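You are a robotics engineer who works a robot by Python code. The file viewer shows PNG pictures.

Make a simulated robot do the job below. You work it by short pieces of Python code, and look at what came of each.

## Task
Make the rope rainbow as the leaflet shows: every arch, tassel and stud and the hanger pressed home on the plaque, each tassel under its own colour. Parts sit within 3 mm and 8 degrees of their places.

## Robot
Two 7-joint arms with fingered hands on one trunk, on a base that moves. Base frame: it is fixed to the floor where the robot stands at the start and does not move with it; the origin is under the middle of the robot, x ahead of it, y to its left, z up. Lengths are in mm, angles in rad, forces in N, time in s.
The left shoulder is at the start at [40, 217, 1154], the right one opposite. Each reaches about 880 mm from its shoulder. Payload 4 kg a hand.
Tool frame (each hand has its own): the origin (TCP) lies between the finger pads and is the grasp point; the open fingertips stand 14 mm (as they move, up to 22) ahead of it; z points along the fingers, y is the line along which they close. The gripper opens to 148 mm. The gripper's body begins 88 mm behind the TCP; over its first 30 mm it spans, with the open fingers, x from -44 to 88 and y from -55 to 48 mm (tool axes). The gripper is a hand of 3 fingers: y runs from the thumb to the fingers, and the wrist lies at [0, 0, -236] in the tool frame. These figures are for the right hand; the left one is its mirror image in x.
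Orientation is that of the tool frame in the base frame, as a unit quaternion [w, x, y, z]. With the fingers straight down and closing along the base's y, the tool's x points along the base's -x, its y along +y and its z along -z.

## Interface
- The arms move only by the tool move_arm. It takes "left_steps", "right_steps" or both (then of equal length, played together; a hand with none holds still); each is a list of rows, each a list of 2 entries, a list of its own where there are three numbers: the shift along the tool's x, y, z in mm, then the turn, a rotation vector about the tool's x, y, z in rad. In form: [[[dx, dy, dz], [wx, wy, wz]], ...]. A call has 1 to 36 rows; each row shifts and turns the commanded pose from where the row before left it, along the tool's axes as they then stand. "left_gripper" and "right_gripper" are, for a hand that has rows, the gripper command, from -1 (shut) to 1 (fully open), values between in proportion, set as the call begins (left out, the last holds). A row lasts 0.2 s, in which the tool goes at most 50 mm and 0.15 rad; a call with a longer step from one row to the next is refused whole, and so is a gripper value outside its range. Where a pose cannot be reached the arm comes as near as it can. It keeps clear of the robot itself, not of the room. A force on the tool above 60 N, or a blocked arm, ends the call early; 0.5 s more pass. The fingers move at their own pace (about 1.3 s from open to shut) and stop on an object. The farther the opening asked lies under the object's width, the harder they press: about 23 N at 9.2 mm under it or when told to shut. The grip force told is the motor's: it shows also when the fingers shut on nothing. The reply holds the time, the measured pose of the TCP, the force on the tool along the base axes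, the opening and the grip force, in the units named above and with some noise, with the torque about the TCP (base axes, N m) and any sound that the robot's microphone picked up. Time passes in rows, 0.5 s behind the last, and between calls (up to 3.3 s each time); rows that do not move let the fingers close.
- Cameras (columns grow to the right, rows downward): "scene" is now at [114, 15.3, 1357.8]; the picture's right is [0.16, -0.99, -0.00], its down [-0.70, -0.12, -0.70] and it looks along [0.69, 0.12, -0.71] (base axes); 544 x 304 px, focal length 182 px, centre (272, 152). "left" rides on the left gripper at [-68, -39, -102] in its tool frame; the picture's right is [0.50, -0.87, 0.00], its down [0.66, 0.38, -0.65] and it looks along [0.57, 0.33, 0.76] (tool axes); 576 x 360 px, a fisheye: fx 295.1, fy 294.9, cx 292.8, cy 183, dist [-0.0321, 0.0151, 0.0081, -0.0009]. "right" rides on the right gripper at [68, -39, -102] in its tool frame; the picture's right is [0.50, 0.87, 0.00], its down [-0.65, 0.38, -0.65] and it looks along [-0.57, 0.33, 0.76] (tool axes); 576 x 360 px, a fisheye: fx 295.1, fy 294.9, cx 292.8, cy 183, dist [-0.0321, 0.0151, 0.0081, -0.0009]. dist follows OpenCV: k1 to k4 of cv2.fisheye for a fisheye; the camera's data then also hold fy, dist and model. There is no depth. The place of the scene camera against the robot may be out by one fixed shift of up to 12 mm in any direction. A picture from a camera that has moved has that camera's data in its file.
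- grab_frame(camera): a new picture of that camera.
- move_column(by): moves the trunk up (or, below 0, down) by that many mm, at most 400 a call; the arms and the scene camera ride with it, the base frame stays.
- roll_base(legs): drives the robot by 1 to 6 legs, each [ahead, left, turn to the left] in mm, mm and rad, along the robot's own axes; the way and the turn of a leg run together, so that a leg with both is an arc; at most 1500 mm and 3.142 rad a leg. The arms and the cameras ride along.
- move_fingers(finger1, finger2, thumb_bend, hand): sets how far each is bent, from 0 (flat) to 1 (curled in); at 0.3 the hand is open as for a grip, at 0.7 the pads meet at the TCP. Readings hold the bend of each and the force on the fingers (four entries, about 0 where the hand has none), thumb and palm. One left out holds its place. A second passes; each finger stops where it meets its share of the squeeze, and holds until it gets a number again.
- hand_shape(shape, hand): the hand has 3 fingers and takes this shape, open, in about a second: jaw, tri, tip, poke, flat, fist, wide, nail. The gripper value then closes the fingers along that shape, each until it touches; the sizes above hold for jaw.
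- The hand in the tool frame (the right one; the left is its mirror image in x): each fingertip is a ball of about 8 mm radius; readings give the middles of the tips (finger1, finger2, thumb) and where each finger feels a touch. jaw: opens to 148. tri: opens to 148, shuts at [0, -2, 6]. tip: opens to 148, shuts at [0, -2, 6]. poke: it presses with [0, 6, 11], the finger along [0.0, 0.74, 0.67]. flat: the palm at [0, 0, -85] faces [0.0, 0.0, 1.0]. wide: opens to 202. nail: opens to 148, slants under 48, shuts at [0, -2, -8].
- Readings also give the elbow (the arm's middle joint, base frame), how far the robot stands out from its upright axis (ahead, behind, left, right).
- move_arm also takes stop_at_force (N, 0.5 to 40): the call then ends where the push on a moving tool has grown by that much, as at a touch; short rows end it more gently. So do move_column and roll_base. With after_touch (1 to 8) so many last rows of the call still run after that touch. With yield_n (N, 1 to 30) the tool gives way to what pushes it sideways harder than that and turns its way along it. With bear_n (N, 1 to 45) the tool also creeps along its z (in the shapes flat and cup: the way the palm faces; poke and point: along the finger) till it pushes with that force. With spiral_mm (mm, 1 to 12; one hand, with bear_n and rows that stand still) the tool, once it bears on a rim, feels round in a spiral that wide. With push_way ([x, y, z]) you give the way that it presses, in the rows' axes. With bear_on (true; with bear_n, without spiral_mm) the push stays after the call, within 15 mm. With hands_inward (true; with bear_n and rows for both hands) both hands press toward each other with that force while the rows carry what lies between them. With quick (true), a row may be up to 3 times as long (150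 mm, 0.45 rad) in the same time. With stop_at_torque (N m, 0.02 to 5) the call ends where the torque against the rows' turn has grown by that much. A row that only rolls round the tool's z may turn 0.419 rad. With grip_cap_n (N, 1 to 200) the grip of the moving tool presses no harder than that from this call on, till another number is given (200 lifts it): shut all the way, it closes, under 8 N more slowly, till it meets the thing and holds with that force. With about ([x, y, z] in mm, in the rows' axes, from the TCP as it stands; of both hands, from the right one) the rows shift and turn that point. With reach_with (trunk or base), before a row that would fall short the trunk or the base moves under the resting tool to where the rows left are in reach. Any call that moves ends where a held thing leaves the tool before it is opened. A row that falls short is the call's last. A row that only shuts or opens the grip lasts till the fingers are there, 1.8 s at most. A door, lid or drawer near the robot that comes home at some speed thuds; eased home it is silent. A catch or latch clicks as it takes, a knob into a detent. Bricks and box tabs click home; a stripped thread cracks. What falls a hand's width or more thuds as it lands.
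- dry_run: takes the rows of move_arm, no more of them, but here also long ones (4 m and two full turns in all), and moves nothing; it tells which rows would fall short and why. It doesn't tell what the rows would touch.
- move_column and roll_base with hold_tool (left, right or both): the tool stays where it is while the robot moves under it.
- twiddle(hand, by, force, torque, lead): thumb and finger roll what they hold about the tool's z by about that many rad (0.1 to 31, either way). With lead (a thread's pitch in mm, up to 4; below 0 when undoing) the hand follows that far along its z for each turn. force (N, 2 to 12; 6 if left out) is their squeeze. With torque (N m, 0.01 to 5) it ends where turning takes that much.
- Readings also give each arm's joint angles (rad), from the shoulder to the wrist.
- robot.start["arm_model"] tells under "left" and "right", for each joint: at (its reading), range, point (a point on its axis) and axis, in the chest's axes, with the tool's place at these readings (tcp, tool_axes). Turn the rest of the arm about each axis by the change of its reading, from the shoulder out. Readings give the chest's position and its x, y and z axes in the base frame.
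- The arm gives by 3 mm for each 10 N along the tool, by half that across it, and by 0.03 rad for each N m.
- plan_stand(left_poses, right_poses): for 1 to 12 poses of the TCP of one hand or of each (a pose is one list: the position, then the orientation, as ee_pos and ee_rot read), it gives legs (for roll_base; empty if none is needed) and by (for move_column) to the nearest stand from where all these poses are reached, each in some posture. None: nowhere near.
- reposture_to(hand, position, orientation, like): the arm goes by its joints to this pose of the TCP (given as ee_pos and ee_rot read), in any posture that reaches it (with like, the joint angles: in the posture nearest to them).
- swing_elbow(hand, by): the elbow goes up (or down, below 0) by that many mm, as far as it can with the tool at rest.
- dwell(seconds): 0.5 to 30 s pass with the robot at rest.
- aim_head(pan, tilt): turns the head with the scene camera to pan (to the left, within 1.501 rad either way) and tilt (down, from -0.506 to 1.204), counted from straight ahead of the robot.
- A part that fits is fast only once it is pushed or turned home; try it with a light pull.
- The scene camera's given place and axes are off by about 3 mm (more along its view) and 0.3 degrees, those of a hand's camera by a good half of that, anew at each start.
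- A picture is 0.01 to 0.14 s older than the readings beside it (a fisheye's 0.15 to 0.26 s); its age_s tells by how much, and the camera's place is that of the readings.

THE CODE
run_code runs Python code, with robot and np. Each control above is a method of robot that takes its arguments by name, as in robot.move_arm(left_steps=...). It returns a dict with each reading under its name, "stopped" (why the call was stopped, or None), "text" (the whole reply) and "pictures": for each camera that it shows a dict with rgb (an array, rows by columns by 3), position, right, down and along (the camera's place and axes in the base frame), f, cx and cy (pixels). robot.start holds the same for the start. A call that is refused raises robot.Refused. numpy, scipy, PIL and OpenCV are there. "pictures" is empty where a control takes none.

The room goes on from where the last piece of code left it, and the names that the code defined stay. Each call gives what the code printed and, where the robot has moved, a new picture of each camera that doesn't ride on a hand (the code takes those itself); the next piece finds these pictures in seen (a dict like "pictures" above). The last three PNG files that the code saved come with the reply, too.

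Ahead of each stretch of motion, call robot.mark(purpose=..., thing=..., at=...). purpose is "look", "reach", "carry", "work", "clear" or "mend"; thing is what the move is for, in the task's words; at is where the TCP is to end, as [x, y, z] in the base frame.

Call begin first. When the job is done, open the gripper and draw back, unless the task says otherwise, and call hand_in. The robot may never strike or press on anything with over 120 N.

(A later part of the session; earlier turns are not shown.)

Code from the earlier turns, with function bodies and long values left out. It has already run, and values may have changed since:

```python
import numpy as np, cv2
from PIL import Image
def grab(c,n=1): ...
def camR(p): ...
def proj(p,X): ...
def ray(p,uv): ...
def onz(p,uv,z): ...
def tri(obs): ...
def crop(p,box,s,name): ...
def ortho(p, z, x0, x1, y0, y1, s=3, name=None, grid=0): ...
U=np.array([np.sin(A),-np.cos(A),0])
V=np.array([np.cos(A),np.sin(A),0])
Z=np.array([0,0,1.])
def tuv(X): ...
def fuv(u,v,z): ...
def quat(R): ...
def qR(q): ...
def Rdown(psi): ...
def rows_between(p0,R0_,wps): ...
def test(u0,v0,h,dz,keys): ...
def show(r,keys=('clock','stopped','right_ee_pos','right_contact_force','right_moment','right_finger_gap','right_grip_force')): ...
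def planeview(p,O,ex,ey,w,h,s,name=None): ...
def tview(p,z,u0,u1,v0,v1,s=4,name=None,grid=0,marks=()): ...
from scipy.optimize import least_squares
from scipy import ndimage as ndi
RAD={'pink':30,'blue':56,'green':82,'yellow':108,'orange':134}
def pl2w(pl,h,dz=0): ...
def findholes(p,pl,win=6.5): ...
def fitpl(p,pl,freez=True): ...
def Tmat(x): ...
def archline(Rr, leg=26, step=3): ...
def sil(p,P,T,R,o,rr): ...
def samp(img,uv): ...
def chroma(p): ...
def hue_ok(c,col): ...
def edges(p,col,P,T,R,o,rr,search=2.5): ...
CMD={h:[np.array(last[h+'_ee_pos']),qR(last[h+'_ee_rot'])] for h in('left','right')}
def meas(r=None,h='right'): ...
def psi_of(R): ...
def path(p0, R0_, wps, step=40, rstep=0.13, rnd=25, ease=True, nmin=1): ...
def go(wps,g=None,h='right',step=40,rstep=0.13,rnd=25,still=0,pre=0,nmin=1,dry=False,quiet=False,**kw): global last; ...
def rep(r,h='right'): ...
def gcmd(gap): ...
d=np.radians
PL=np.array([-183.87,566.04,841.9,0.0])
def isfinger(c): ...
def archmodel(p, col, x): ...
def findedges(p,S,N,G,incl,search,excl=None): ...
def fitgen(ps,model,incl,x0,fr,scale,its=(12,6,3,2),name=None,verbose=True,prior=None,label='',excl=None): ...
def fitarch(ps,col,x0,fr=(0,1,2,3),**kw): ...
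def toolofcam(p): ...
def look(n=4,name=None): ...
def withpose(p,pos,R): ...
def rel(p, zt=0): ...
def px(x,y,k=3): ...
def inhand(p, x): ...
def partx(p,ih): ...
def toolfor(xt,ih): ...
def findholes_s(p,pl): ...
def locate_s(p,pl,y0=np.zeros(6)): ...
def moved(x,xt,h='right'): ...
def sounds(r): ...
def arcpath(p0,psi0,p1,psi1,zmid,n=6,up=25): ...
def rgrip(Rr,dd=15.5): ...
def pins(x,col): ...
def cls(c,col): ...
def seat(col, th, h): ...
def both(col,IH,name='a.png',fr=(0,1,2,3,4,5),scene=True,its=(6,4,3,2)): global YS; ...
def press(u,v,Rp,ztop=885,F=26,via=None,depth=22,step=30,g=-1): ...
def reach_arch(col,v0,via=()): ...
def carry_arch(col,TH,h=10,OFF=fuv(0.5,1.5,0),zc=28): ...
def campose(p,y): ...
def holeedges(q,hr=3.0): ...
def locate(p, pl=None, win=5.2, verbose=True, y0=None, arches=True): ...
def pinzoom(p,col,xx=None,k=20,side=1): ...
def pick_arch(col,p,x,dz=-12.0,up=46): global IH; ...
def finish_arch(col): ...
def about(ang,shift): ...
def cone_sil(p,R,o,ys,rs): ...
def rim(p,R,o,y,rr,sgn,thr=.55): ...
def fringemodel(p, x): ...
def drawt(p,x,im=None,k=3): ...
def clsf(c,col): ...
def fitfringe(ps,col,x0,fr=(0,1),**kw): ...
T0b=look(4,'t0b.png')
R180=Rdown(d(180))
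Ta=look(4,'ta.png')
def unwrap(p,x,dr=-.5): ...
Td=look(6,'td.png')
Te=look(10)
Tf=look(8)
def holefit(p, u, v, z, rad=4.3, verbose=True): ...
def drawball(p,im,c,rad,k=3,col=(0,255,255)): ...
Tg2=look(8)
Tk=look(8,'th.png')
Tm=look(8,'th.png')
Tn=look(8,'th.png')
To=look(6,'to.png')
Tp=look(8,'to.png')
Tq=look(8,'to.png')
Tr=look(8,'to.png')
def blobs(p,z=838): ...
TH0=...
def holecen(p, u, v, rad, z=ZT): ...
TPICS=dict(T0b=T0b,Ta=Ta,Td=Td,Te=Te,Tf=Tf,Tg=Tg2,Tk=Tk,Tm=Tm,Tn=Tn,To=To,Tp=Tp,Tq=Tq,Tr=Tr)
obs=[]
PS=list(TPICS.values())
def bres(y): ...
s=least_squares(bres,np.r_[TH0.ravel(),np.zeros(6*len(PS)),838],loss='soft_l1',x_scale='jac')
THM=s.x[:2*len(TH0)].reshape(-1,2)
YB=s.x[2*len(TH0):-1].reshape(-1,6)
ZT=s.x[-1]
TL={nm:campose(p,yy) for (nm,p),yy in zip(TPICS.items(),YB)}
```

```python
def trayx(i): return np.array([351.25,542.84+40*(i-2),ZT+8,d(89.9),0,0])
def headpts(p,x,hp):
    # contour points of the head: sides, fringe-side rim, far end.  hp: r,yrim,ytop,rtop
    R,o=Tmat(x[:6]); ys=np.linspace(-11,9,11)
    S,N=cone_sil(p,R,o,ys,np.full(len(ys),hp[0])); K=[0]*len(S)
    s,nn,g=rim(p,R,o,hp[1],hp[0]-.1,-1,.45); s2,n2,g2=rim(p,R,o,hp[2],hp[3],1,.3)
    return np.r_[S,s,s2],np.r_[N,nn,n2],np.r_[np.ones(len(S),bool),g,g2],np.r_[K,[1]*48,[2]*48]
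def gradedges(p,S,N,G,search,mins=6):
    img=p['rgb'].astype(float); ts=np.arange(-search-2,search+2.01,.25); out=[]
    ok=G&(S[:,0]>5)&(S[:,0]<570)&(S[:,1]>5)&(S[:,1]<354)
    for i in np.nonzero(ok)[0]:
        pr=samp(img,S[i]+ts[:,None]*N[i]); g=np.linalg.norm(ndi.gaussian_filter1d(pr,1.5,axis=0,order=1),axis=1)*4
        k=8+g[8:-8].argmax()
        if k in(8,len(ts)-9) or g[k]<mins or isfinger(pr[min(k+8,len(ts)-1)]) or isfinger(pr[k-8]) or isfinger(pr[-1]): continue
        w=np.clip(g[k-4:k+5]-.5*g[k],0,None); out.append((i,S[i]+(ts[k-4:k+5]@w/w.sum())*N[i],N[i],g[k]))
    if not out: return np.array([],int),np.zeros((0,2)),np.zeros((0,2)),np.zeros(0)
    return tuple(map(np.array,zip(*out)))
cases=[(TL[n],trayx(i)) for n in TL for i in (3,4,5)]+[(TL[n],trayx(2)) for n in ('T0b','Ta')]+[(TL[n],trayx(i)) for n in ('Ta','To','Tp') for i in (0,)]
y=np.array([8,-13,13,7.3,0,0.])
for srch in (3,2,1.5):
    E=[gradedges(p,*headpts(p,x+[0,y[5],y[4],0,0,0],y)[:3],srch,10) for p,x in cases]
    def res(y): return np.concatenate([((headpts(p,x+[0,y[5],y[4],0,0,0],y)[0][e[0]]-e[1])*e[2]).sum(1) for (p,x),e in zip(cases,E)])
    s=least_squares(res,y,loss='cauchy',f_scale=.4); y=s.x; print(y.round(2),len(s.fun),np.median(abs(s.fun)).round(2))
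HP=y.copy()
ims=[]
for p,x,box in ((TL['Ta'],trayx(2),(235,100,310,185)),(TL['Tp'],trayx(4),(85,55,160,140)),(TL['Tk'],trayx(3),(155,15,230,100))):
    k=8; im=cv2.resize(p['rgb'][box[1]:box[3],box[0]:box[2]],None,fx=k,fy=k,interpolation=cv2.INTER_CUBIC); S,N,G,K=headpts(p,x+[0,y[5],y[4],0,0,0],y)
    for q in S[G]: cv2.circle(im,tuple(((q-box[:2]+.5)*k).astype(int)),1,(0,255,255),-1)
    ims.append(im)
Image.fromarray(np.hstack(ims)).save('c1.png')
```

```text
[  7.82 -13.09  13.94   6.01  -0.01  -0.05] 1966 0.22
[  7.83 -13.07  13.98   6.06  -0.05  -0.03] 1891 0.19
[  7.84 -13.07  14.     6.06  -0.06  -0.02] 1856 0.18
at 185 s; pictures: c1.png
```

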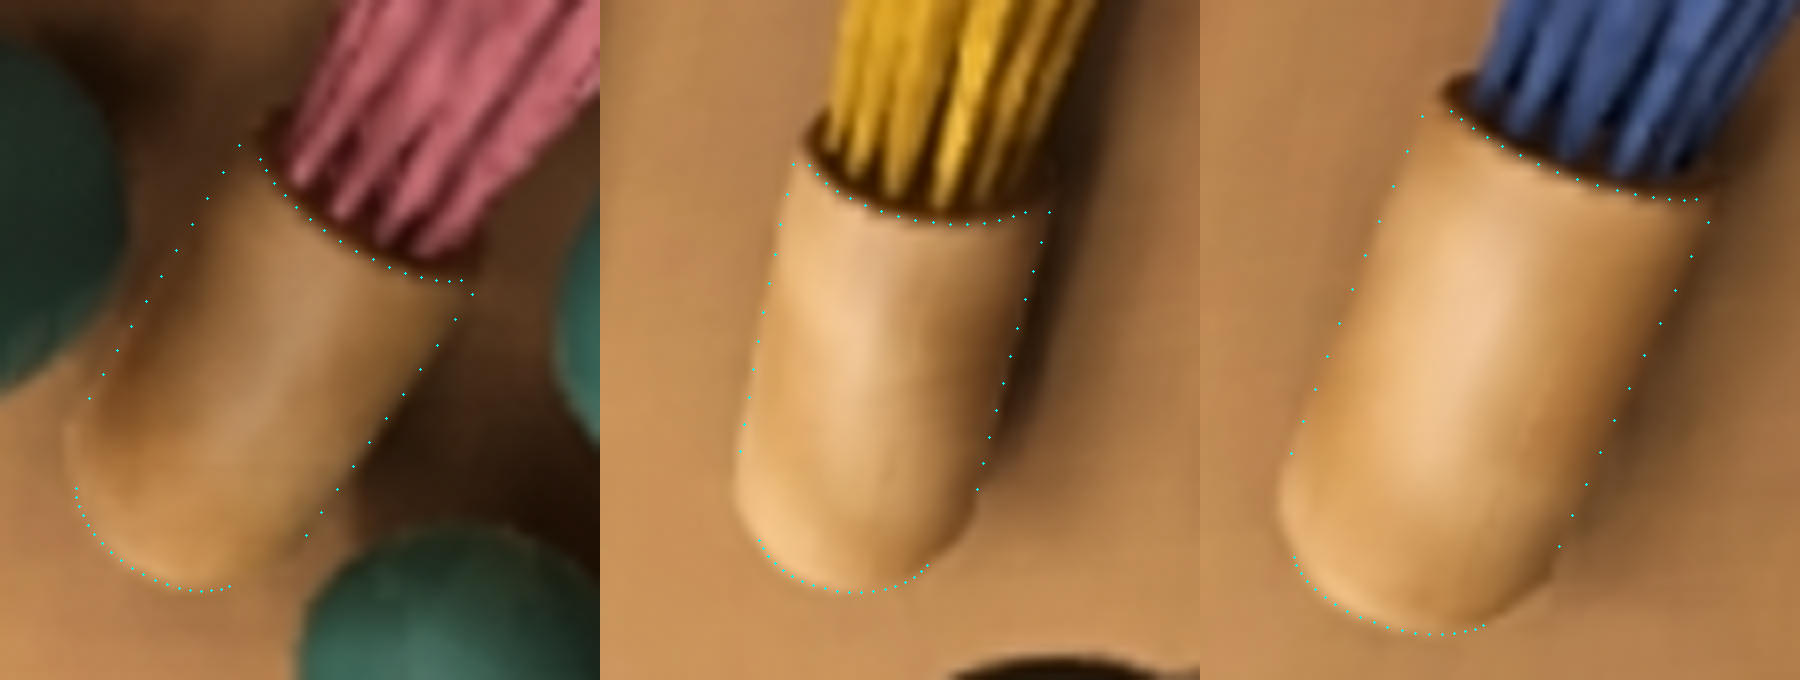

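```python
HP=np.array([7.84,-13.07,14.0,6.06])
def rfr(y,dr): return 6.3+(8.85-6.3)*(-y-13)/46+dr
def surf(x,th,y,dr):
    R,o=Tmat(x[:6]); r_=rfr(y,dr); return np.stack([r_*np.sin(th),y+0*th,r_*np.cos(th)],-1)@R.T+o
def viewang(p,x,y=-35):
    R,o=Tmat(x[:6]); vd=R.T@(p['position']-o); return np.arctan2(vd[0],vd[2])
def fingermask(p):
    if 'fm' not in p:
        c=p['rgb'].astype(float)+3; R_,G,B=c[...,0],c[...,1],c[...,2]
        m=(G>1.08*R_)&(B>.72*G)&(B<1.12*G); m=ndi.binary_opening(m,iterations=1)
        p['fm']=ndi.binary_dilation(m,iterations=2)
    return p['fm']
def lum(p):
    if 'lg' not in p: p['lg']=np.log(ndi.gaussian_filter(p['rgb'].astype(float).max(2),.5)+25)
    return p['lg']
def tex(p,x,th,y,dr):
    uv=proj(p,surf(x,th,y,dr).reshape(-1,3)); v=ndi.map_coordinates(lum(p),uv.T[::-1],order=1,mode='nearest').reshape(th.shape)
    ok=(uv[:,0]>2)&(uv[:,0]<573)&(uv[:,1]>2)&(uv[:,1]<357); ok&=~fingermask(p)[np.clip(uv[:,1].round().astype(int),0,359),np.clip(uv[:,0].round().astype(int),0,575)]
    return v,ok.reshape(th.shape)
def texshift(p,x,ref,xref,dr,first):
    # patchwise shifts of the strand pattern between ref and p
    a0=(viewang(p,x)+viewang(ref,xref))/2; ths=a0+d(np.arange(-56,56.1,2.)); ys=np.arange(-13.5,-58.6,-.5); th,y=np.meshgrid(ths,ys)
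    hp=lambda v:v-ndi.gaussian_filter(v,(12,7))
    A,okA=tex(ref,xref,th,y,dr); A=hp(A)
    if first:
        best=[]
        for dt in np.arange(-30,30.1,1.5):
            B,okB=tex(p,x,th+d(dt),y,dr); B=hp(B); m=okA&okB; best.append((np.corrcoef(A[m],B[m])[0,1],dt))
        return max(best),best
    B,okB=tex(p,x,th,y,dr); B=hp(B); ok=ndi.binary_erosion(okA&okB,iterations=2,border_value=1); out=[]
    for i0 in (0,10,26,42,58,72):
        i1={0:10,72:91}.get(i0,i0+16)
        for j0 in (3,20,37):
            sl=(slice(i0,i1),slice(j0,j0+17)); m=ok[sl]
            if m.mean()<.7: continue
            a=A[sl]; b=B[sl]; a=(a-a[m].mean())/a[m].std(); b=(b-b[m].mean())/b[m].std(); cc=(a*b)[m].mean()
            if cc<.4: continue
            gy,gt=np.gradient((a+b)/2); r_=rfr(y[sl].mean(),dr); J=np.c_[gt[m]/(d(2)*r_),gy[m]/-.5]; H=J.T@J
            sh=np.linalg.solve(H+1e-3*np.eye(2),J.T@(a-b)[m]); C=np.linalg.inv(H+1e-3*np.eye(2))*(2-2*cc)*14+np.eye(2)*.1**2
            t0,y0=th[sl].mean(),y[sl].mean(); out.append((t0,y0,np.clip(sh,-1.5,1.5),np.linalg.cholesky(np.linalg.inv(C)).T,r_,cc))
    return out
def frsil(p,x):
    R,o=Tmat(x[:6]); ys=np.linspace(-19,-51,17); S,N=cone_sil(p,R,o,ys,rfr(ys,0)); return S,N,np.ones(len(S),bool)
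def fittassel(p,col,x0,ref,xref,dr=-1.2,fr=(0,1,2,3,4,5),prior=None,name=None,verbose=True,texw=1.,coarse=True,extra=None):
    x=np.array(x0[:6],float); fr=list(fr); xp=x.copy()
    e=findedges(ref,*frsil(ref,xref),lambda c:clsf(c,col),3); off=np.full(34,np.nan); off[e[0]]=((e[1]-frsil(ref,xref)[0][e[0]])*e[2]).sum(1)
    off=np.where(np.isnan(off),np.nanmean(off) if len(e[0]) else 0,off)
    for it,srch in enumerate((5,3,2,2,1.5,1.5)):
        if it==1 and 5 in fr and coarse and texw:
            (cc,dt),_=texshift(p,x,ref,xref,dr,True); x[5]+=d(dt)
        Eh=gradedges(p,*headpts(p,x,HP)[:3],min(srch,3),9); Ef=findedges(p,*frsil(p,x),lambda c:clsf(c,col),srch)
        Tx=texshift(p,x,ref,xref,dr,False) if it>0 and texw else []
        if Tx:
            t0=np.array([t[0] for t in Tx]); y0=np.array([t[1] for t in Tx]); sh=np.array([t[2] for t in Tx]); r_=np.array([t[4] for t in Tx]); W=np.array([t[3] for t in Tx])
            c0=proj(p,surf(x,t0,y0,dr)); Jm=np.stack([(proj(p,surf(x,t0+.1/r_,y0,dr))-c0)*10,(proj(p,surf(x,t0,y0+.1,dr))-c0)*10],-1)
            tgt=c0+np.einsum('nij,nj->ni',Jm,sh); Wp=W@np.linalg.inv(Jm)
        def res(yv):
            xx=x.copy(); xx[fr]=yv; out=[((headpts(p,xx,HP)[0][Eh[0]]-Eh[1])*Eh[2]).sum(1)/.45,(((frsil(p,xx)[0][Ef[0]]-Ef[1])*Ef[2]).sum(1)+off[Ef[0]])/.55]
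            if Tx: out.append(texw*np.einsum('nij,nj->ni',Wp,proj(p,surf(xx,t0,y0,dr))-tgt).ravel())
            out.append((xx-xp)/(np.array([20,20,6,.5,.15,.5]) if prior is None else np.array(prior)))
            if extra: out.append(extra(xx))
            return np.concatenate(out)
        s=least_squares(res,x[fr],loss='cauchy',f_scale=1.5 if it>1 else 4,x_scale=np.array([1,1,1,.03,.03,.05])[fr]); x[fr]=s.x
    C=np.zeros((6,6)); C[np.ix_(fr,fr)]=np.linalg.inv(s.jac.T@s.jac); fittassel.C=C
    Jp=np.stack([(tuv(pinmid(x+1e-3*e_))-tuv(pinmid(x)))*1e3 for e_ in np.eye(6)],1)
    if verbose: print(col,'uvz',x[:3].round(2),'ypr',np.degrees(x[3:]).round(1),'sd',np.r_[np.sqrt(np.diag(C))[:3],np.degrees(np.sqrt(np.diag(C))[3:])].round(2),'pins',tuv(pinmid(x)).round(2),'sd',np.sqrt(np.diag(Jp@C@Jp.T)).round(2),'n',len(Eh[0]),len(Ef[0]),len(Tx),'med',np.median(abs(s.fun)).round(2),'cc',np.mean([t[5] for t in Tx]).round(2) if Tx else None)
    if name:
        S,N,G,K=headpts(p,x,HP); R,o=Tmat(x); pts=np.r_[S[G],frsil(p,x)[0]]; c=pts.mean(0).astype(int); x0_,y0_=np.clip(c[0]-85,0,406),np.clip(c[1]-100,0,170); k=6
        im=cv2.resize(p['rgb'][y0_:y0_+190,x0_:x0_+170],None,fx=k,fy=k,interpolation=cv2.INTER_CUBIC); f=lambda q:tuple(((q-[x0_,y0_]+.5)*k).astype(int))
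        for q in pts: cv2.circle(im,f(q),1,(0,255,255),-1)
        for q in np.r_[Eh[1],Ef[1]]: cv2.circle(im,f(q),1,(255,0,0),-1)
        for yy in (-7,7):
            a=proj(p,np.array([o+R@[0,yy,-z] for z in (8,18)])); cv2.line(im,f(a[0]),f(a[1]),(0,255,0),1)
        Image.fromarray(im).save(name)
    return x
def pinmid(x): R,o=Tmat(x[:6]); return o-18*R[:,2]
# tests on known poses: blue seen from several places, against one reference
for dr in (-.6,-1.2,-1.8):
    print('dr',dr,'truth',trayx(3)[:3])
    for n in ('Tn','Tm','Tr'): fittassel(TL[n],'blue',trayx(3),TL['Tp'],trayx(3),dr=dr)
    fittassel(TL['T0b'],'pink',trayx(2),TL['Ta'],trayx(2),dr=dr)
```

```text
dr -0.6 truth [351.25       582.84       846.63128886]
blue uvz [351.21 582.38 846.43] ypr [90.2  0.2  0.3] sd [0.24 0.07 0.38 0.11 0.42 0.59] pins [351.16 582.27 828.43] sd [0.36 0.22 0.38] n 40 34 17 med 0.42 cc 0.87
blue uvz [350.9  582.59 845.98] ypr [90.1  0.5  0.3] sd [0.26 0.07 0.42 0.1  0.44 0.6 ] pins [350.75 582.51 827.98] sd [0.38 0.22 0.42] n 44 32 16 med 0.49 cc 0.87
blue uvz [351.67 582.48 846.37] ypr [90.  -1.2  0.4] sd [0.27 0.08 0.33 0.11 0.58 0.52] pins [352.05 582.34 828.37] sd [0.43 0.2  0.33] n 30 34 18 med 0.43 cc 0.89
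pink uvz [351.45 543.   846.91] ypr [89.9 -0.7 -1.3] sd [0.23 0.1  0.38 0.14 0.44 0.57] pins [351.66 543.4  828.91] sd [0.34 0.22 0.38] n 42 34 18 med 0.41 cc 0.88
dr -1.2 truth [351.25       582.84       846.63128886]
blue uvz [351.29 582.36 846.55] ypr [90.3  0.1 -0.2] sd [0.24 0.07 0.39 0.11 0.43 0.65] pins [351.24 582.43 828.55] sd [0.36 0.23 0.39] n 39 34 17 med 0.44 cc 0.86
blue uvz [351.09 582.55 846.28] ypr [90.2  0.3  0. ] sd [0.31 0.07 0.49 0.11 0.48 0.64] pins [350.99 582.55 828.28] sd [0.44 0.24 0.49] n 43 32 15 med 0.52 cc 0.86
blue uvz [351.56 582.49 846.36] ypr [90.1 -1.   0.5] sd [0.29 0.08 0.36 0.11 0.62 0.59] pins [351.87 582.34 828.36] sd [0.46 0.22 0.36] n 29 34 18 med 0.44 cc 0.9
pink uvz [351.37 542.98 846.78] ypr [89.8 -0.6 -1.2] sd [0.23 0.1  0.39 0.14 0.45 0.63] pins [351.56 543.35 828.78] sd [0.35 0.23 0.39] n 42 34 18 med 0.42 cc 0.89
dr -1.8 truth [351.25       582.84       846.63128886]
blue uvz [351.34 582.31 846.67] ypr [90.4  0.2 -0.7] sd [0.25 0.07 0.39 0.12 0.44 0.72] pins [351.27 582.51 828.67] sd [0.36 0.25 0.39] n 41 34 17 med 0.48 cc 0.86
blue uvz [351.25 582.54 846.53] ypr [90.2  0.2 -0.2] sd [0.31 0.07 0.49 0.11 0.48 0.71] pins [351.19 582.59 828.53] sd [0.44 0.26 0.49] n 43 32 15 med 0.5 cc 0.87
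blue uvz [351.51 582.47 846.56] ypr [90.1 -0.4  0.6] sd [0.28 0.08 0.34 0.12 0.65 0.65] pins [351.64 582.28 828.56] sd [0.46 0.24 0.34] n 27 34 18 med 0.46 cc 0.9
pink uvz [351.36 542.98 846.74] ypr [89.8 -0.6 -1. ] sd [0.22 0.1  0.37 0.15 0.47 0.7 ] pins [351.54 543.3  828.75] sd [0.35 0.25 0.37] n 41 34 18 med 0.43 cc 0.9
at 185 s; pictures: none, as the robot has not moved
```

```python
fittassel.__defaults__=(-1.8,)+fittassel.__defaults__[1:]
REF=(TL['Ta'],trayx(2))
xP=fittassel(TL['Tp'],'pink',[352.5,541.5,846.6,d(90),0,0],*REF)
xQ=fittassel(TL['Tq'],'pink',[352.5,542.7,848,d(80),0,0],*REF)
xR=fittassel(TL['Tr'],'pink',[352.6,544,862,d(80),0,0],*REF,name='f.png')
xR2=fittassel(TL['Tr'],'pink',xR,TL['Tp'],xP)
IH=inhand(TL['Tr'],(xR+xR2)/2); print(IH[0],inhand(TL['Tq'],xQ)[0])
def tgt(side,col,dz): return np.array([PL[0]+side*RAD[col],PL[1]-29,PL[2]+8+dz,0,0,0])
print(RAD)
Pt,Rt=toolfor(tgt(1,'pink',22),IH); print(tuv(Pt),np.degrees(psi_of(Rt)),tuv(Rt[:,2]))
```

```text
pink uvz [351.61 541.43 846.12] ypr [90.   0.1 -0.5] sd [0.26 0.12 0.33 0.13 0.35 0.65] pins [351.57 541.58 828.12] sd [0.35 0.23 0.33] n 45 29 18 med 0.38 cc 0.86
pink uvz [350.18 543.71 848.32] ypr [78.9  0.9 40.8] sd [0.34 0.14 0.42 0.2  0.39 0.9 ] pins [347.72 532.2  834.7 ] sd [0.44 0.26 0.45] n 29 26 15 med 0.29 cc 0.68
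pink uvz [350.31 544.   861.18] ypr [80.7  1.5  4.9] sd [0.24 0.11 0.3  0.17 0.38 0.7 ] pins [349.6  542.55 843.25] sd [0.35 0.25 0.3 ] n 29 24 17 med 0.4 cc 0.88
pink uvz [349.94 544.   860.63] ypr [80.5  1.6  4.5] sd [0.21 0.1  0.27 0.17 0.35 0.69] pins [349.21 542.7  842.69] sd [0.31 0.25 0.27] n 30 24 18 med 0.34 cc 0.83
[-12.45891435  -7.65120662  10.58191236] [-12.49842792  -7.52245279  10.388194  ]
{'pink': 30, 'blue': 56, 'green': 82, 'yellow': 108, 'orange': 134}
[-160.10700747  523.73659022  882.38147912] 99.60784870638246 [ 0.07172666 -0.02382448 -0.99713975]
at 185 s; pictures: f.png
```

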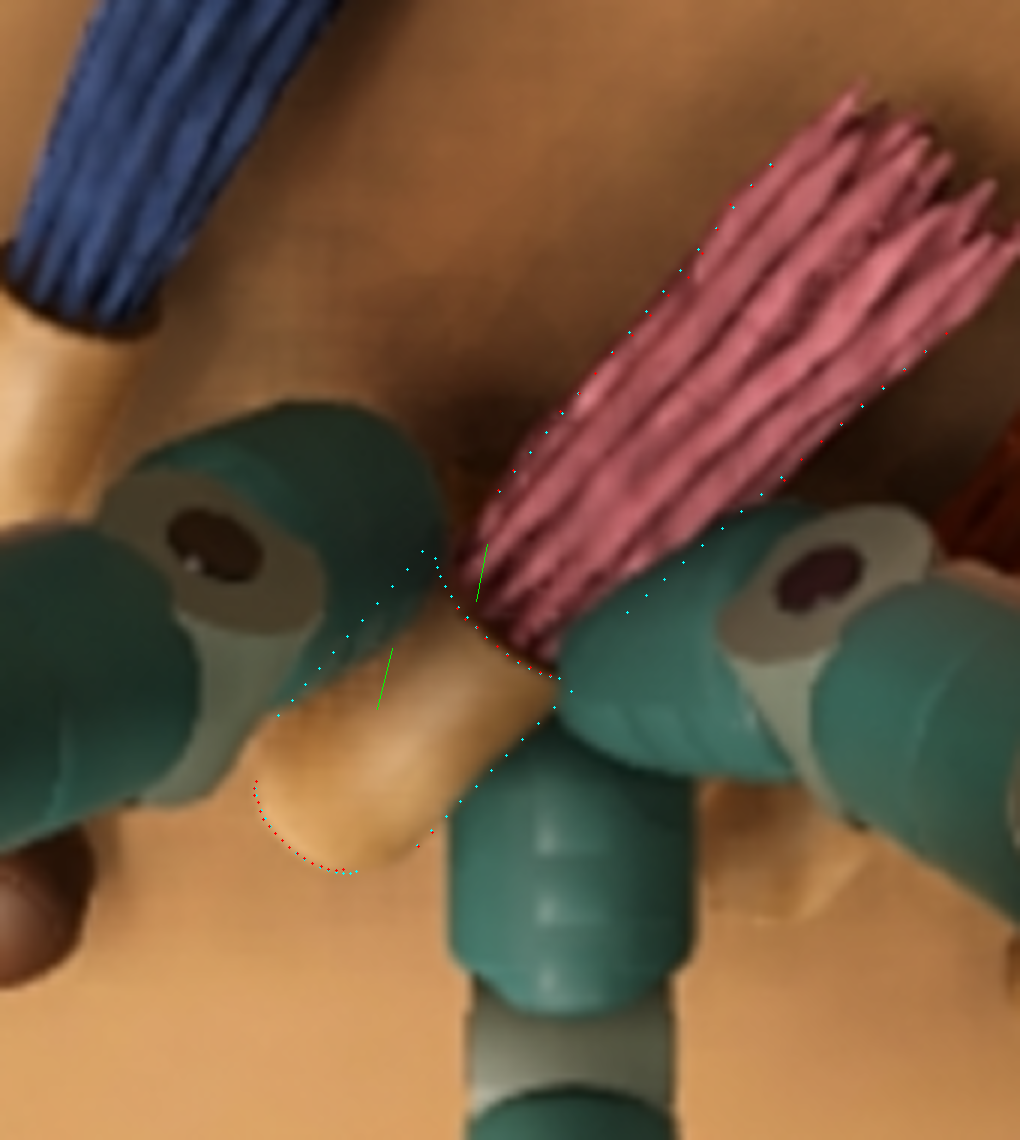

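```python
Pt,Rt=toolfor(tgt(1,'pink',20),IH)
W=[(fuv(360,540,898),R180),(fuv(250,590,915),Rdown(d(162))),(fuv(100,600,915),Rdown(d(137))),(fuv(-70,560,908),Rdown(d(110))),(Pt+Z*12+fuv(1,-2,0),Rt),(Pt+fuv(1,-2,1),Rt)]
go(W,dry=True,step=40,rnd=25)
r=go(W,step=40,rnd=25,still=3)
Ua=look(8,'ua.png'); La=locate(Ua)
xA=fittassel(La,'pink',partx(La,IH),*REF,name='f.png',coarse=False); print(inhand(La,xA)[0],partx(La,IH)[:3].round(2),np.degrees(partx(La,IH)[3:]).round(1))
```

```text
16 every row is in reach
right fingertips at the last pose, as now bent (base frame): [[442.0, 313.0, 876.0], [452.0, 320.0, 876.0], [456.0, 293.0, 875.0]]
t=189.7 stop=None uvz=[-158.8  520.7  879.8] cmd=[-159.1  521.7  881.4] psi=99.74 zax=[ 0.068 -0.027 -0.997] F=[-0.2 -0.5 -0.2] M=[ 0.05 -0.03  0.01] gap=16.8 grip=13.9 ff=[14.7, 7.5, 0.1, 0.1, 17.7, 0.1] tips=[[2.2, 4.2, 3.6], [-10.5, 4.8, 3.1], [-0.5, -19.3, 6.0]] ["right joints allow a turn about the tool's z of: [0.524, -6.283]"]
cam-tool [-160.2  521.6  880.3] -meas [-1.3  0.9  0.5] -cmd [-1.  -0.2 -1.1] rot-cmd [-0.0026  0.0031  0.0037]
locate holes 11 arch pts [102, 113, 124, 145, 213] shift [-0.3   0.52  1.17] rot [-0.001   0.0018  0.0002] sd [0.12 0.19 0.16] med px 0.12
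pink uvz [-153.21  533.7   873.53] ypr [ 1.  -2.1 -4.2] sd [0.17 0.34 0.5  0.16 0.41 0.81] pins [-151.87  533.05  855.59] sd [0.3  0.45 0.5 ] n 29 26 16 med 0.47 cc 0.77
[-10.5876928   -8.84188213   8.08339809] [-154.52  535.27  870.89] [ 0.2 -0.2  0.3]
at 190 s; pictures: scene, ua.png, f.png
```

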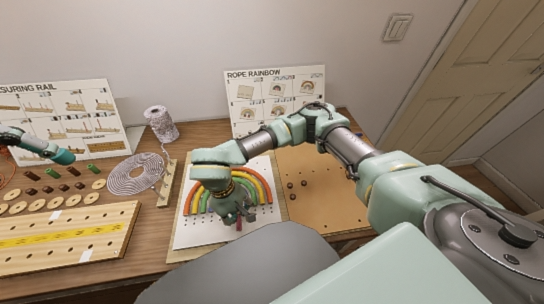

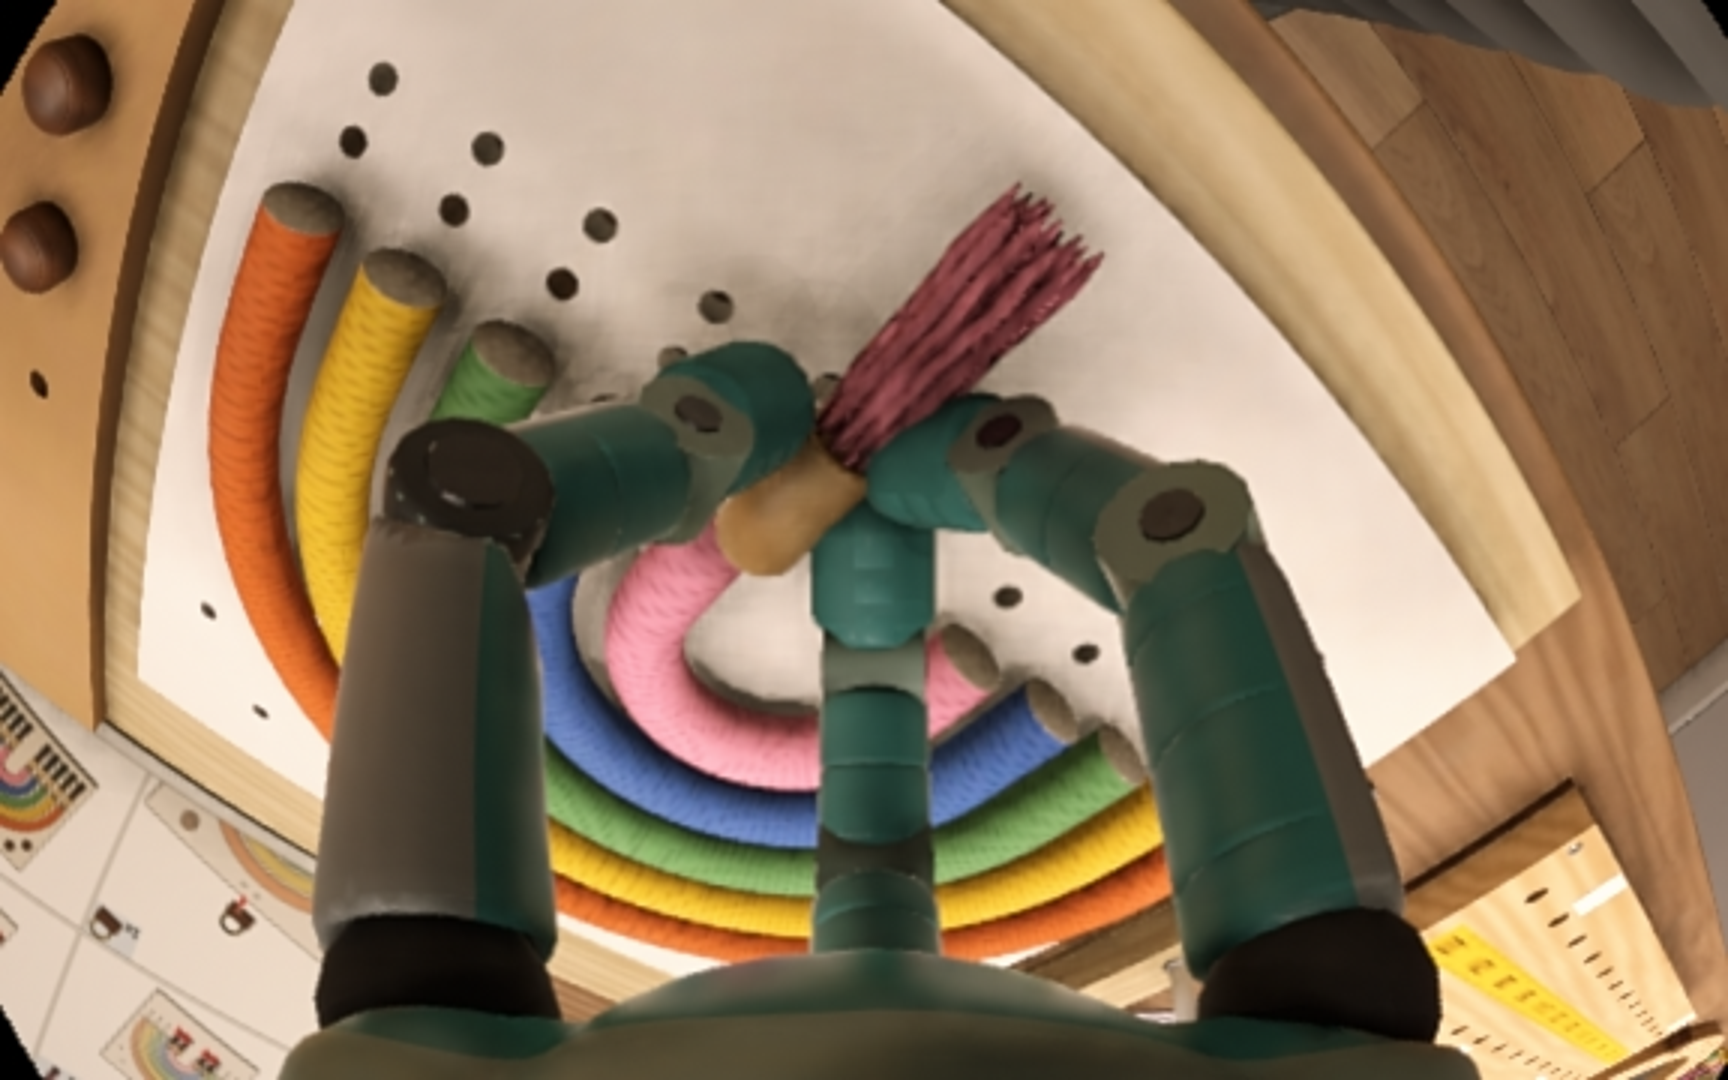

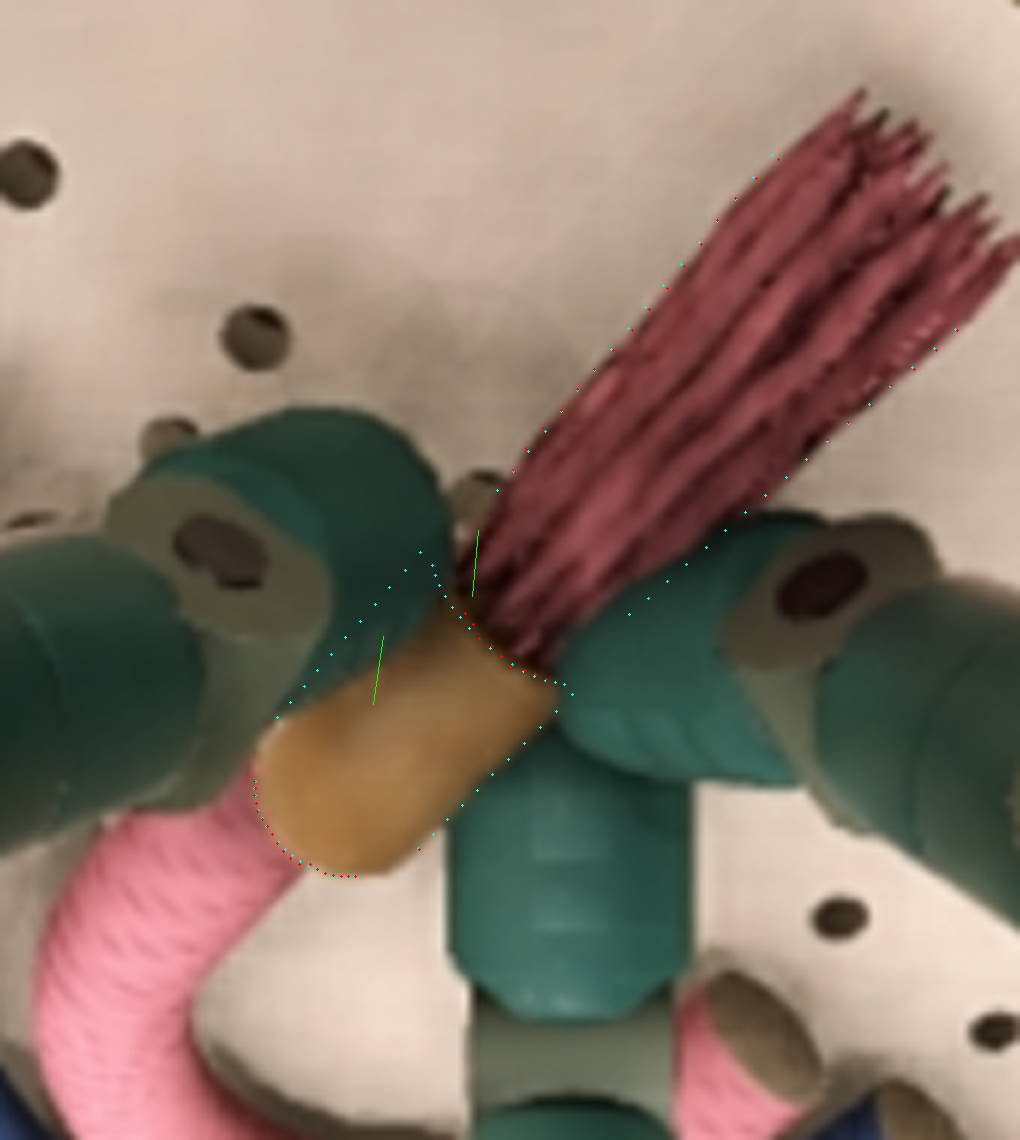

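```python
def side(ps,box,k,name,gam=1.):
    ims=[]
    for p in ps:
        im=cv2.resize(p['rgb'][box[1]:box[3],box[0]:box[2]],None,fx=k,fy=k,interpolation=cv2.INTER_CUBIC).copy()
        for yy in range(0,im.shape[0],10*k):
            for xx in range(0,im.shape[1],10*k): cv2.drawMarker(im,(xx,yy),(0,255,255),cv2.MARKER_CROSS,5,1)
        ims.append(im)
    Image.fromarray(np.hstack(ims)).save(name)
side([Tr,Ua],(310,50,380,120),13,'c1.png')
side([Tr,Ua],(230,125,300,200),13,'c2.png')
```

```text
at 190 s; pictures: c1.png, c2.png
```

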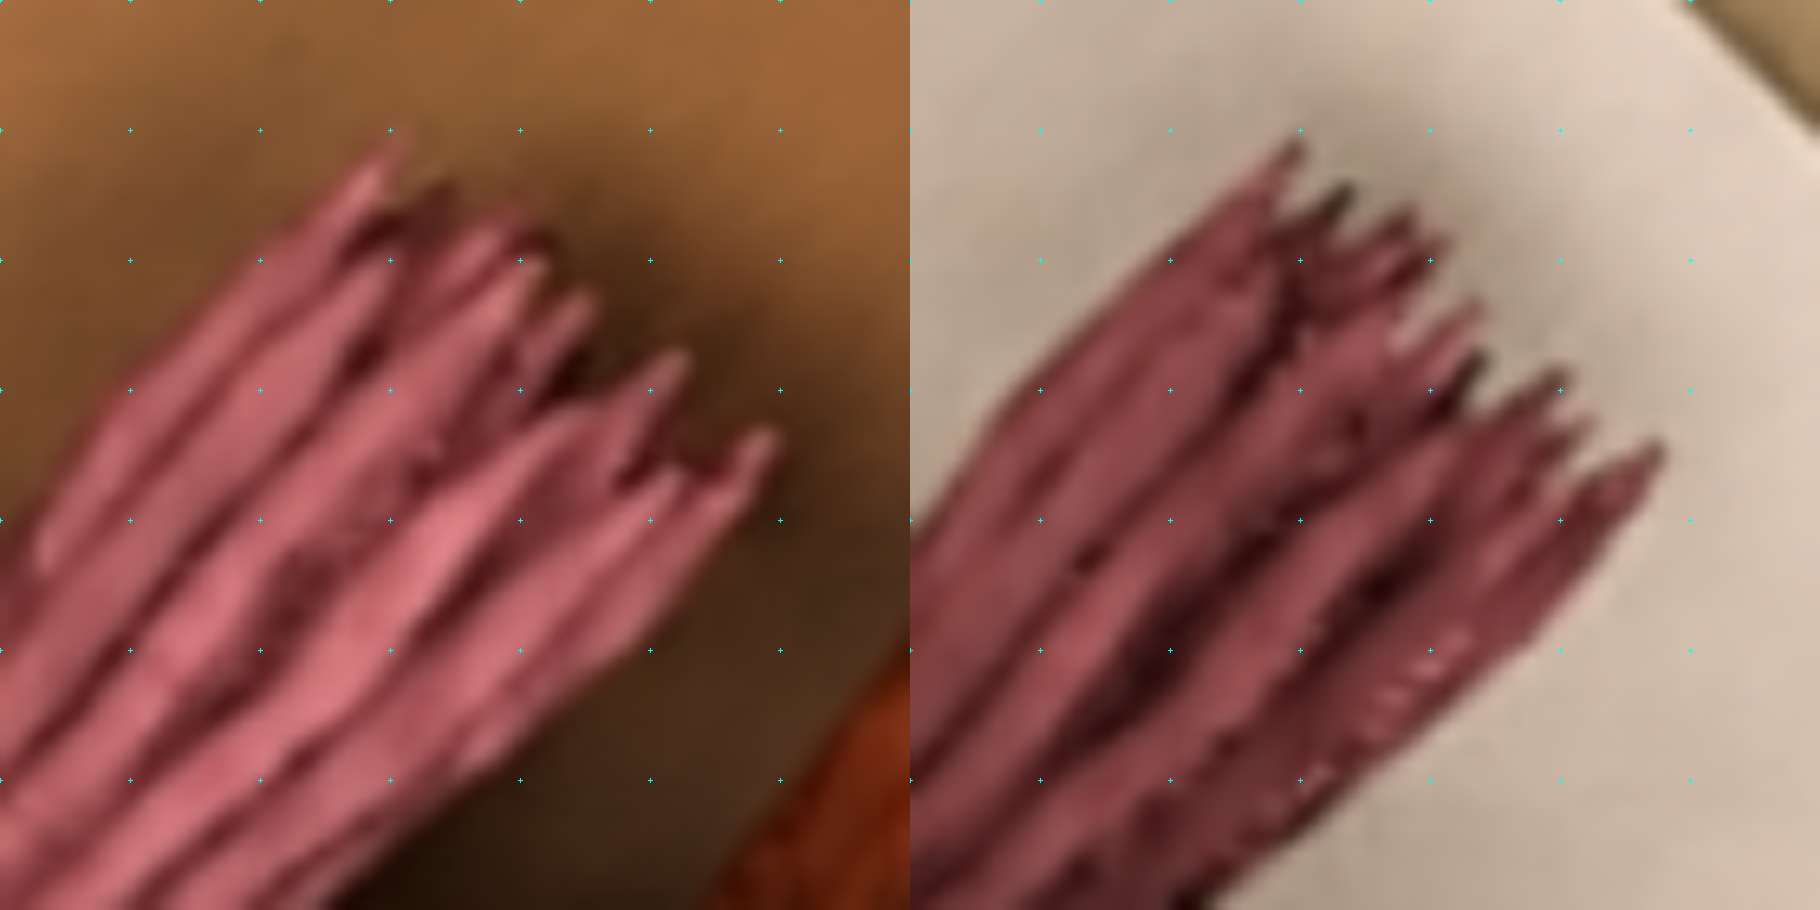

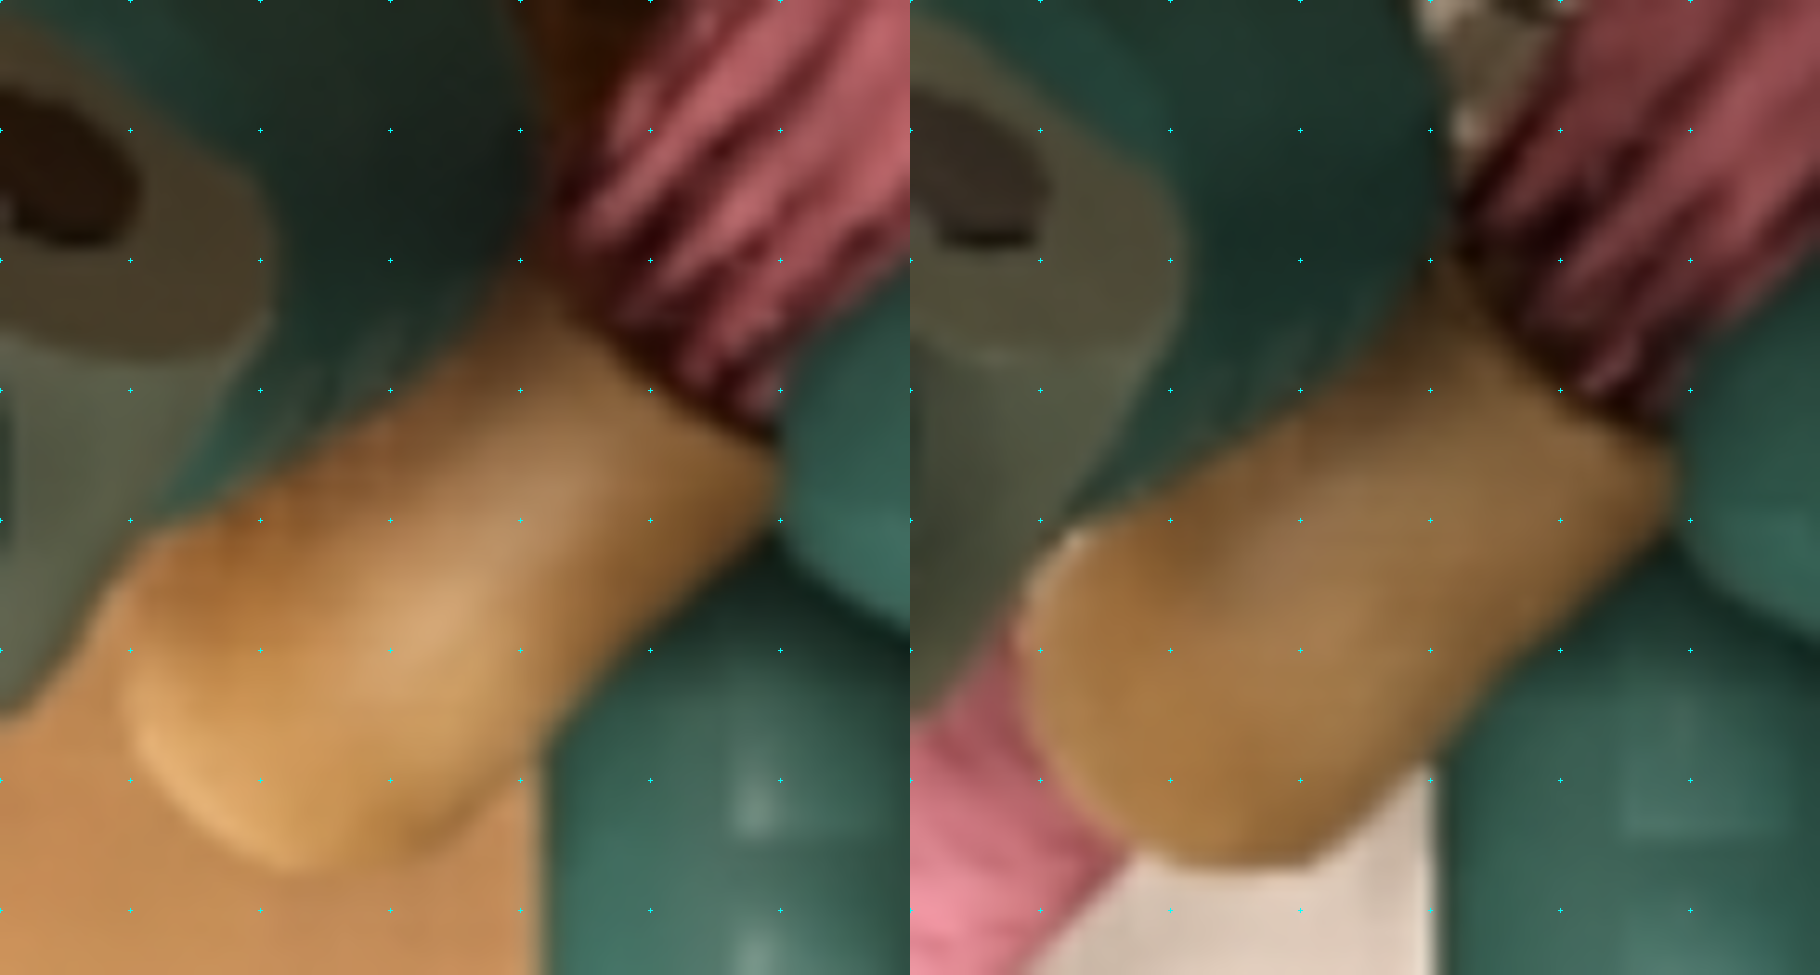

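```python
def refit(L,col,ih,name=None):
    x0=partx(L,ih); x=fittassel(L,col,x0,*REF,name=name,coarse=False,texw=.3,fr=(0,1,3))
    print('  change',(x-x0)[:3].round(2),np.degrees(x[3]-x0[3]).round(2)); return x
def toward(L,x,xt,extra=(0,0,0)):
    # commanded pose that takes the part from x (seen in L) to xt
    R0,o0=Tmat(x); R1,o1=Tmat(xt); dR=R1@R0.T; tp,_=toolofcam(L); c,Rc=L['cmd']
    return c+(o1+dR@(tp-o0)-tp)+fuv(*extra),dR@Rc
xA=refit(La,'pink',IH); IH=inhand(La,xA)
P,R=toward(La,xA,tgt(1,'pink',12.5))
print(tuv(P-CMD['right'][0]))
r=go([(P+Z*3,R),(P,R)],step=4,rnd=2,stop_at_force=3,still=3)
Ub=look(8); Lb=locate(Ub); xB=refit(Lb,'pink',IH,'f.png'); print('target',tuv(pinmid(tgt(1,'pink',10))))
```

```text
pink uvz [-154.04  535.53  870.89] ypr [ 0.2 -0.2  0.3] sd [0.09 0.06 0.   0.16 0.   0.  ] pins [-154.13  535.47  852.89] sd [0.09 0.06 0.  ] n 31 24 15 med 0.53 cc 0.67
  change [0.49 0.26 0.  ] -0.04
[ 0.07361853  1.48963312 -8.57353246]
t=191.2 stop=None uvz=[-159.6  522.8  870.4] cmd=[-159.   523.2  872.8] psi=99.29 zax=[ 0.08  -0.03  -0.996] F=[-0.4  0.8  0.1] M=[-0.01  0.03  0.02] gap=15.9 grip=14.1 ff=[14.1, 8.1, 0.0, 0.0, 17.9, 0.0] tips=[[3.1, 4.3, 5.8], [-10.6, 4.6, 4.4], [-0.5, -19.3, 6.0]] ["right joints allow a turn about the tool's z of: [0.524, -6.283]"]
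cam-tool [-159.4  522.9  871.1] -meas [0.2 0.1 0.7] -cmd [-0.4 -0.3 -1.7] rot-cmd [-0.007  -0.0016 -0.0027]
locate holes 11 arch pts [119, 122, 110, 134, 182] shift [0.18 1.47 0.9 ] rot [-0.0029  0.0012  0.0011] sd [0.11 0.18 0.15] med px 0.11
pink uvz [-152.23  537.48  861.37] ypr [-0.9 -0.4 -0.3] sd [0.11 0.07 0.   0.17 0.   0.  ] pins [-152.14  537.37  843.37] sd [0.11 0.07 0.  ] n 31 23 16 med 0.49 cc 0.63
  change [ 0.33 -0.01  0.  ] -0.63
target [-153.87  537.04  841.9 ]
at 191 s; pictures: scene, f.png
```

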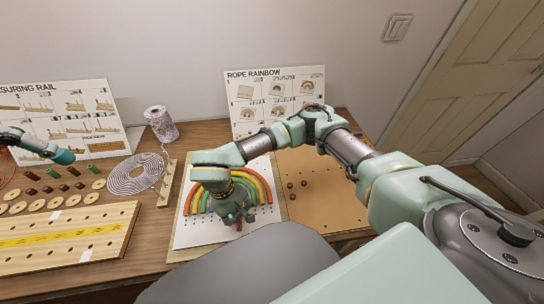

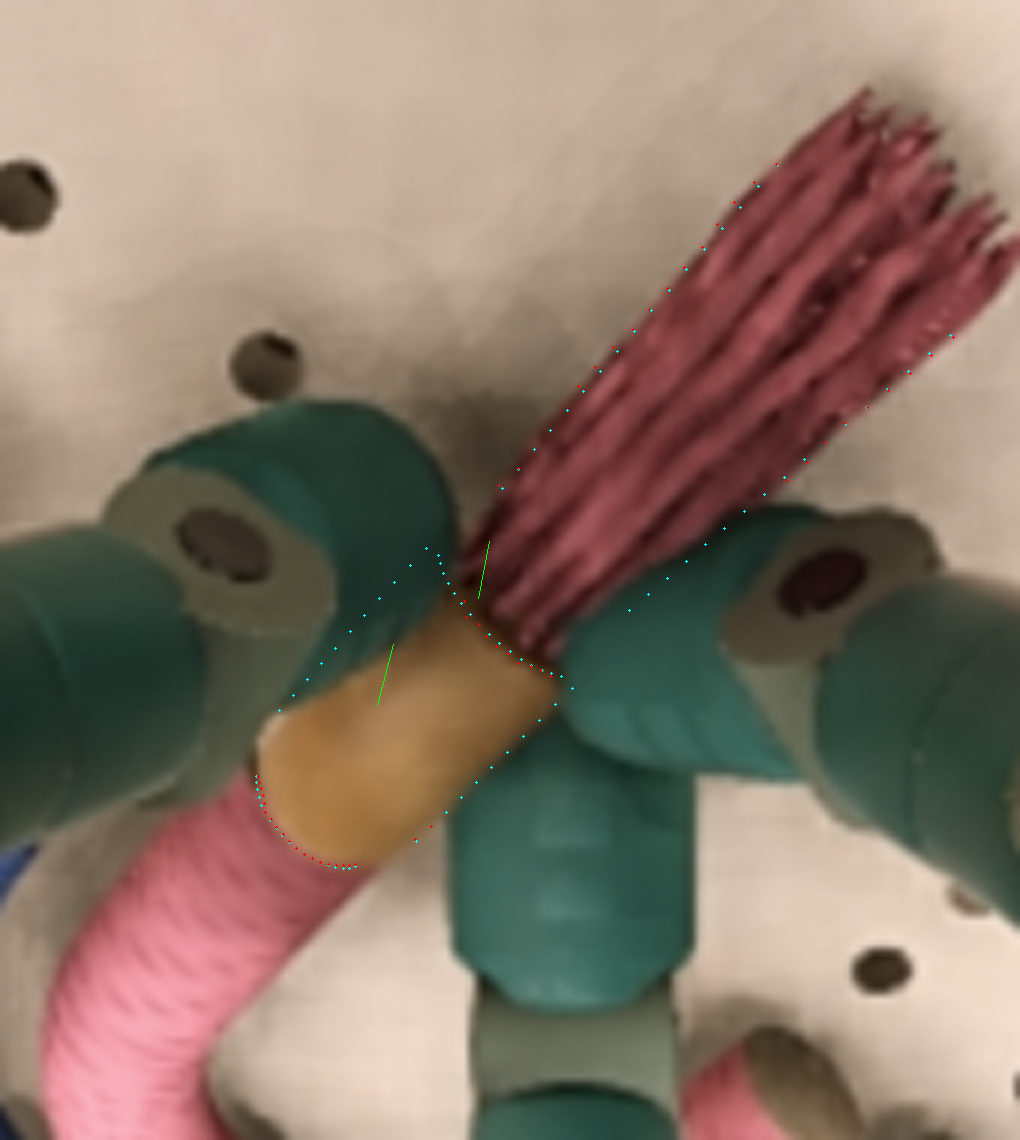

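```python
IH=inhand(Lb,xB)
P,R=toward(Lb,xB,tgt(1,'pink',11.3))
r=go([(P,R),(P-Z*1.2,R),(P-Z*8.3,R)],step=1.6,rnd=0.5,stop_at_force=3,still=2)
Uc=look(8); Lc=locate(Uc); xC=refit(Lc,'pink',IH,'f.png'); print('target',tuv(pinmid(tgt(1,'pink',10))))
```

```text
t=193.4 stop=None uvz=[-162.2  520.5  862.7] cmd=[-160.4  522.6  864.3] psi=100.31 zax=[ 0.073 -0.017 -0.997] F=[-0.5  1.   0.5] M=[ 0.01 -0.01  0.  ] gap=15.9 grip=14.2 ff=[13.9, 8.0, 0.1, 0.1, 17.9, 0.1] tips=[[3.1, 4.3, 5.8], [-10.6, 4.6, 4.4], [-0.5, -19.3, 6.0]] ["right joints allow a turn about the tool's z of: [0.524, -6.283]"]
cam-tool [-161.2  521.4  863.2] -meas [0.9 0.9 0.5] -cmd [-0.8 -1.2 -1.1] rot-cmd [-0.0036 -0.0002 -0.0007]
locate holes 12 arch pts [126, 104, 92, 136, 180] shift [0.47 1.47 0.62] rot [-0.0014  0.0014  0.0013] sd [0.1  0.17 0.12] med px 0.12
pink uvz [-153.96  536.55  853.34] ypr [0.8 0.3 0.1] sd [0.09 0.06 0.   0.17 0.   0.  ] pins [-153.99  536.64  835.34] sd [0.09 0.06 0.  ] n 30 17 2 med 0.36 cc 0.44
  change [0.18 0.18 0.  ] 0.66
target [-153.87  537.04  841.9 ]
at 193 s; pictures: scene, f.png
```

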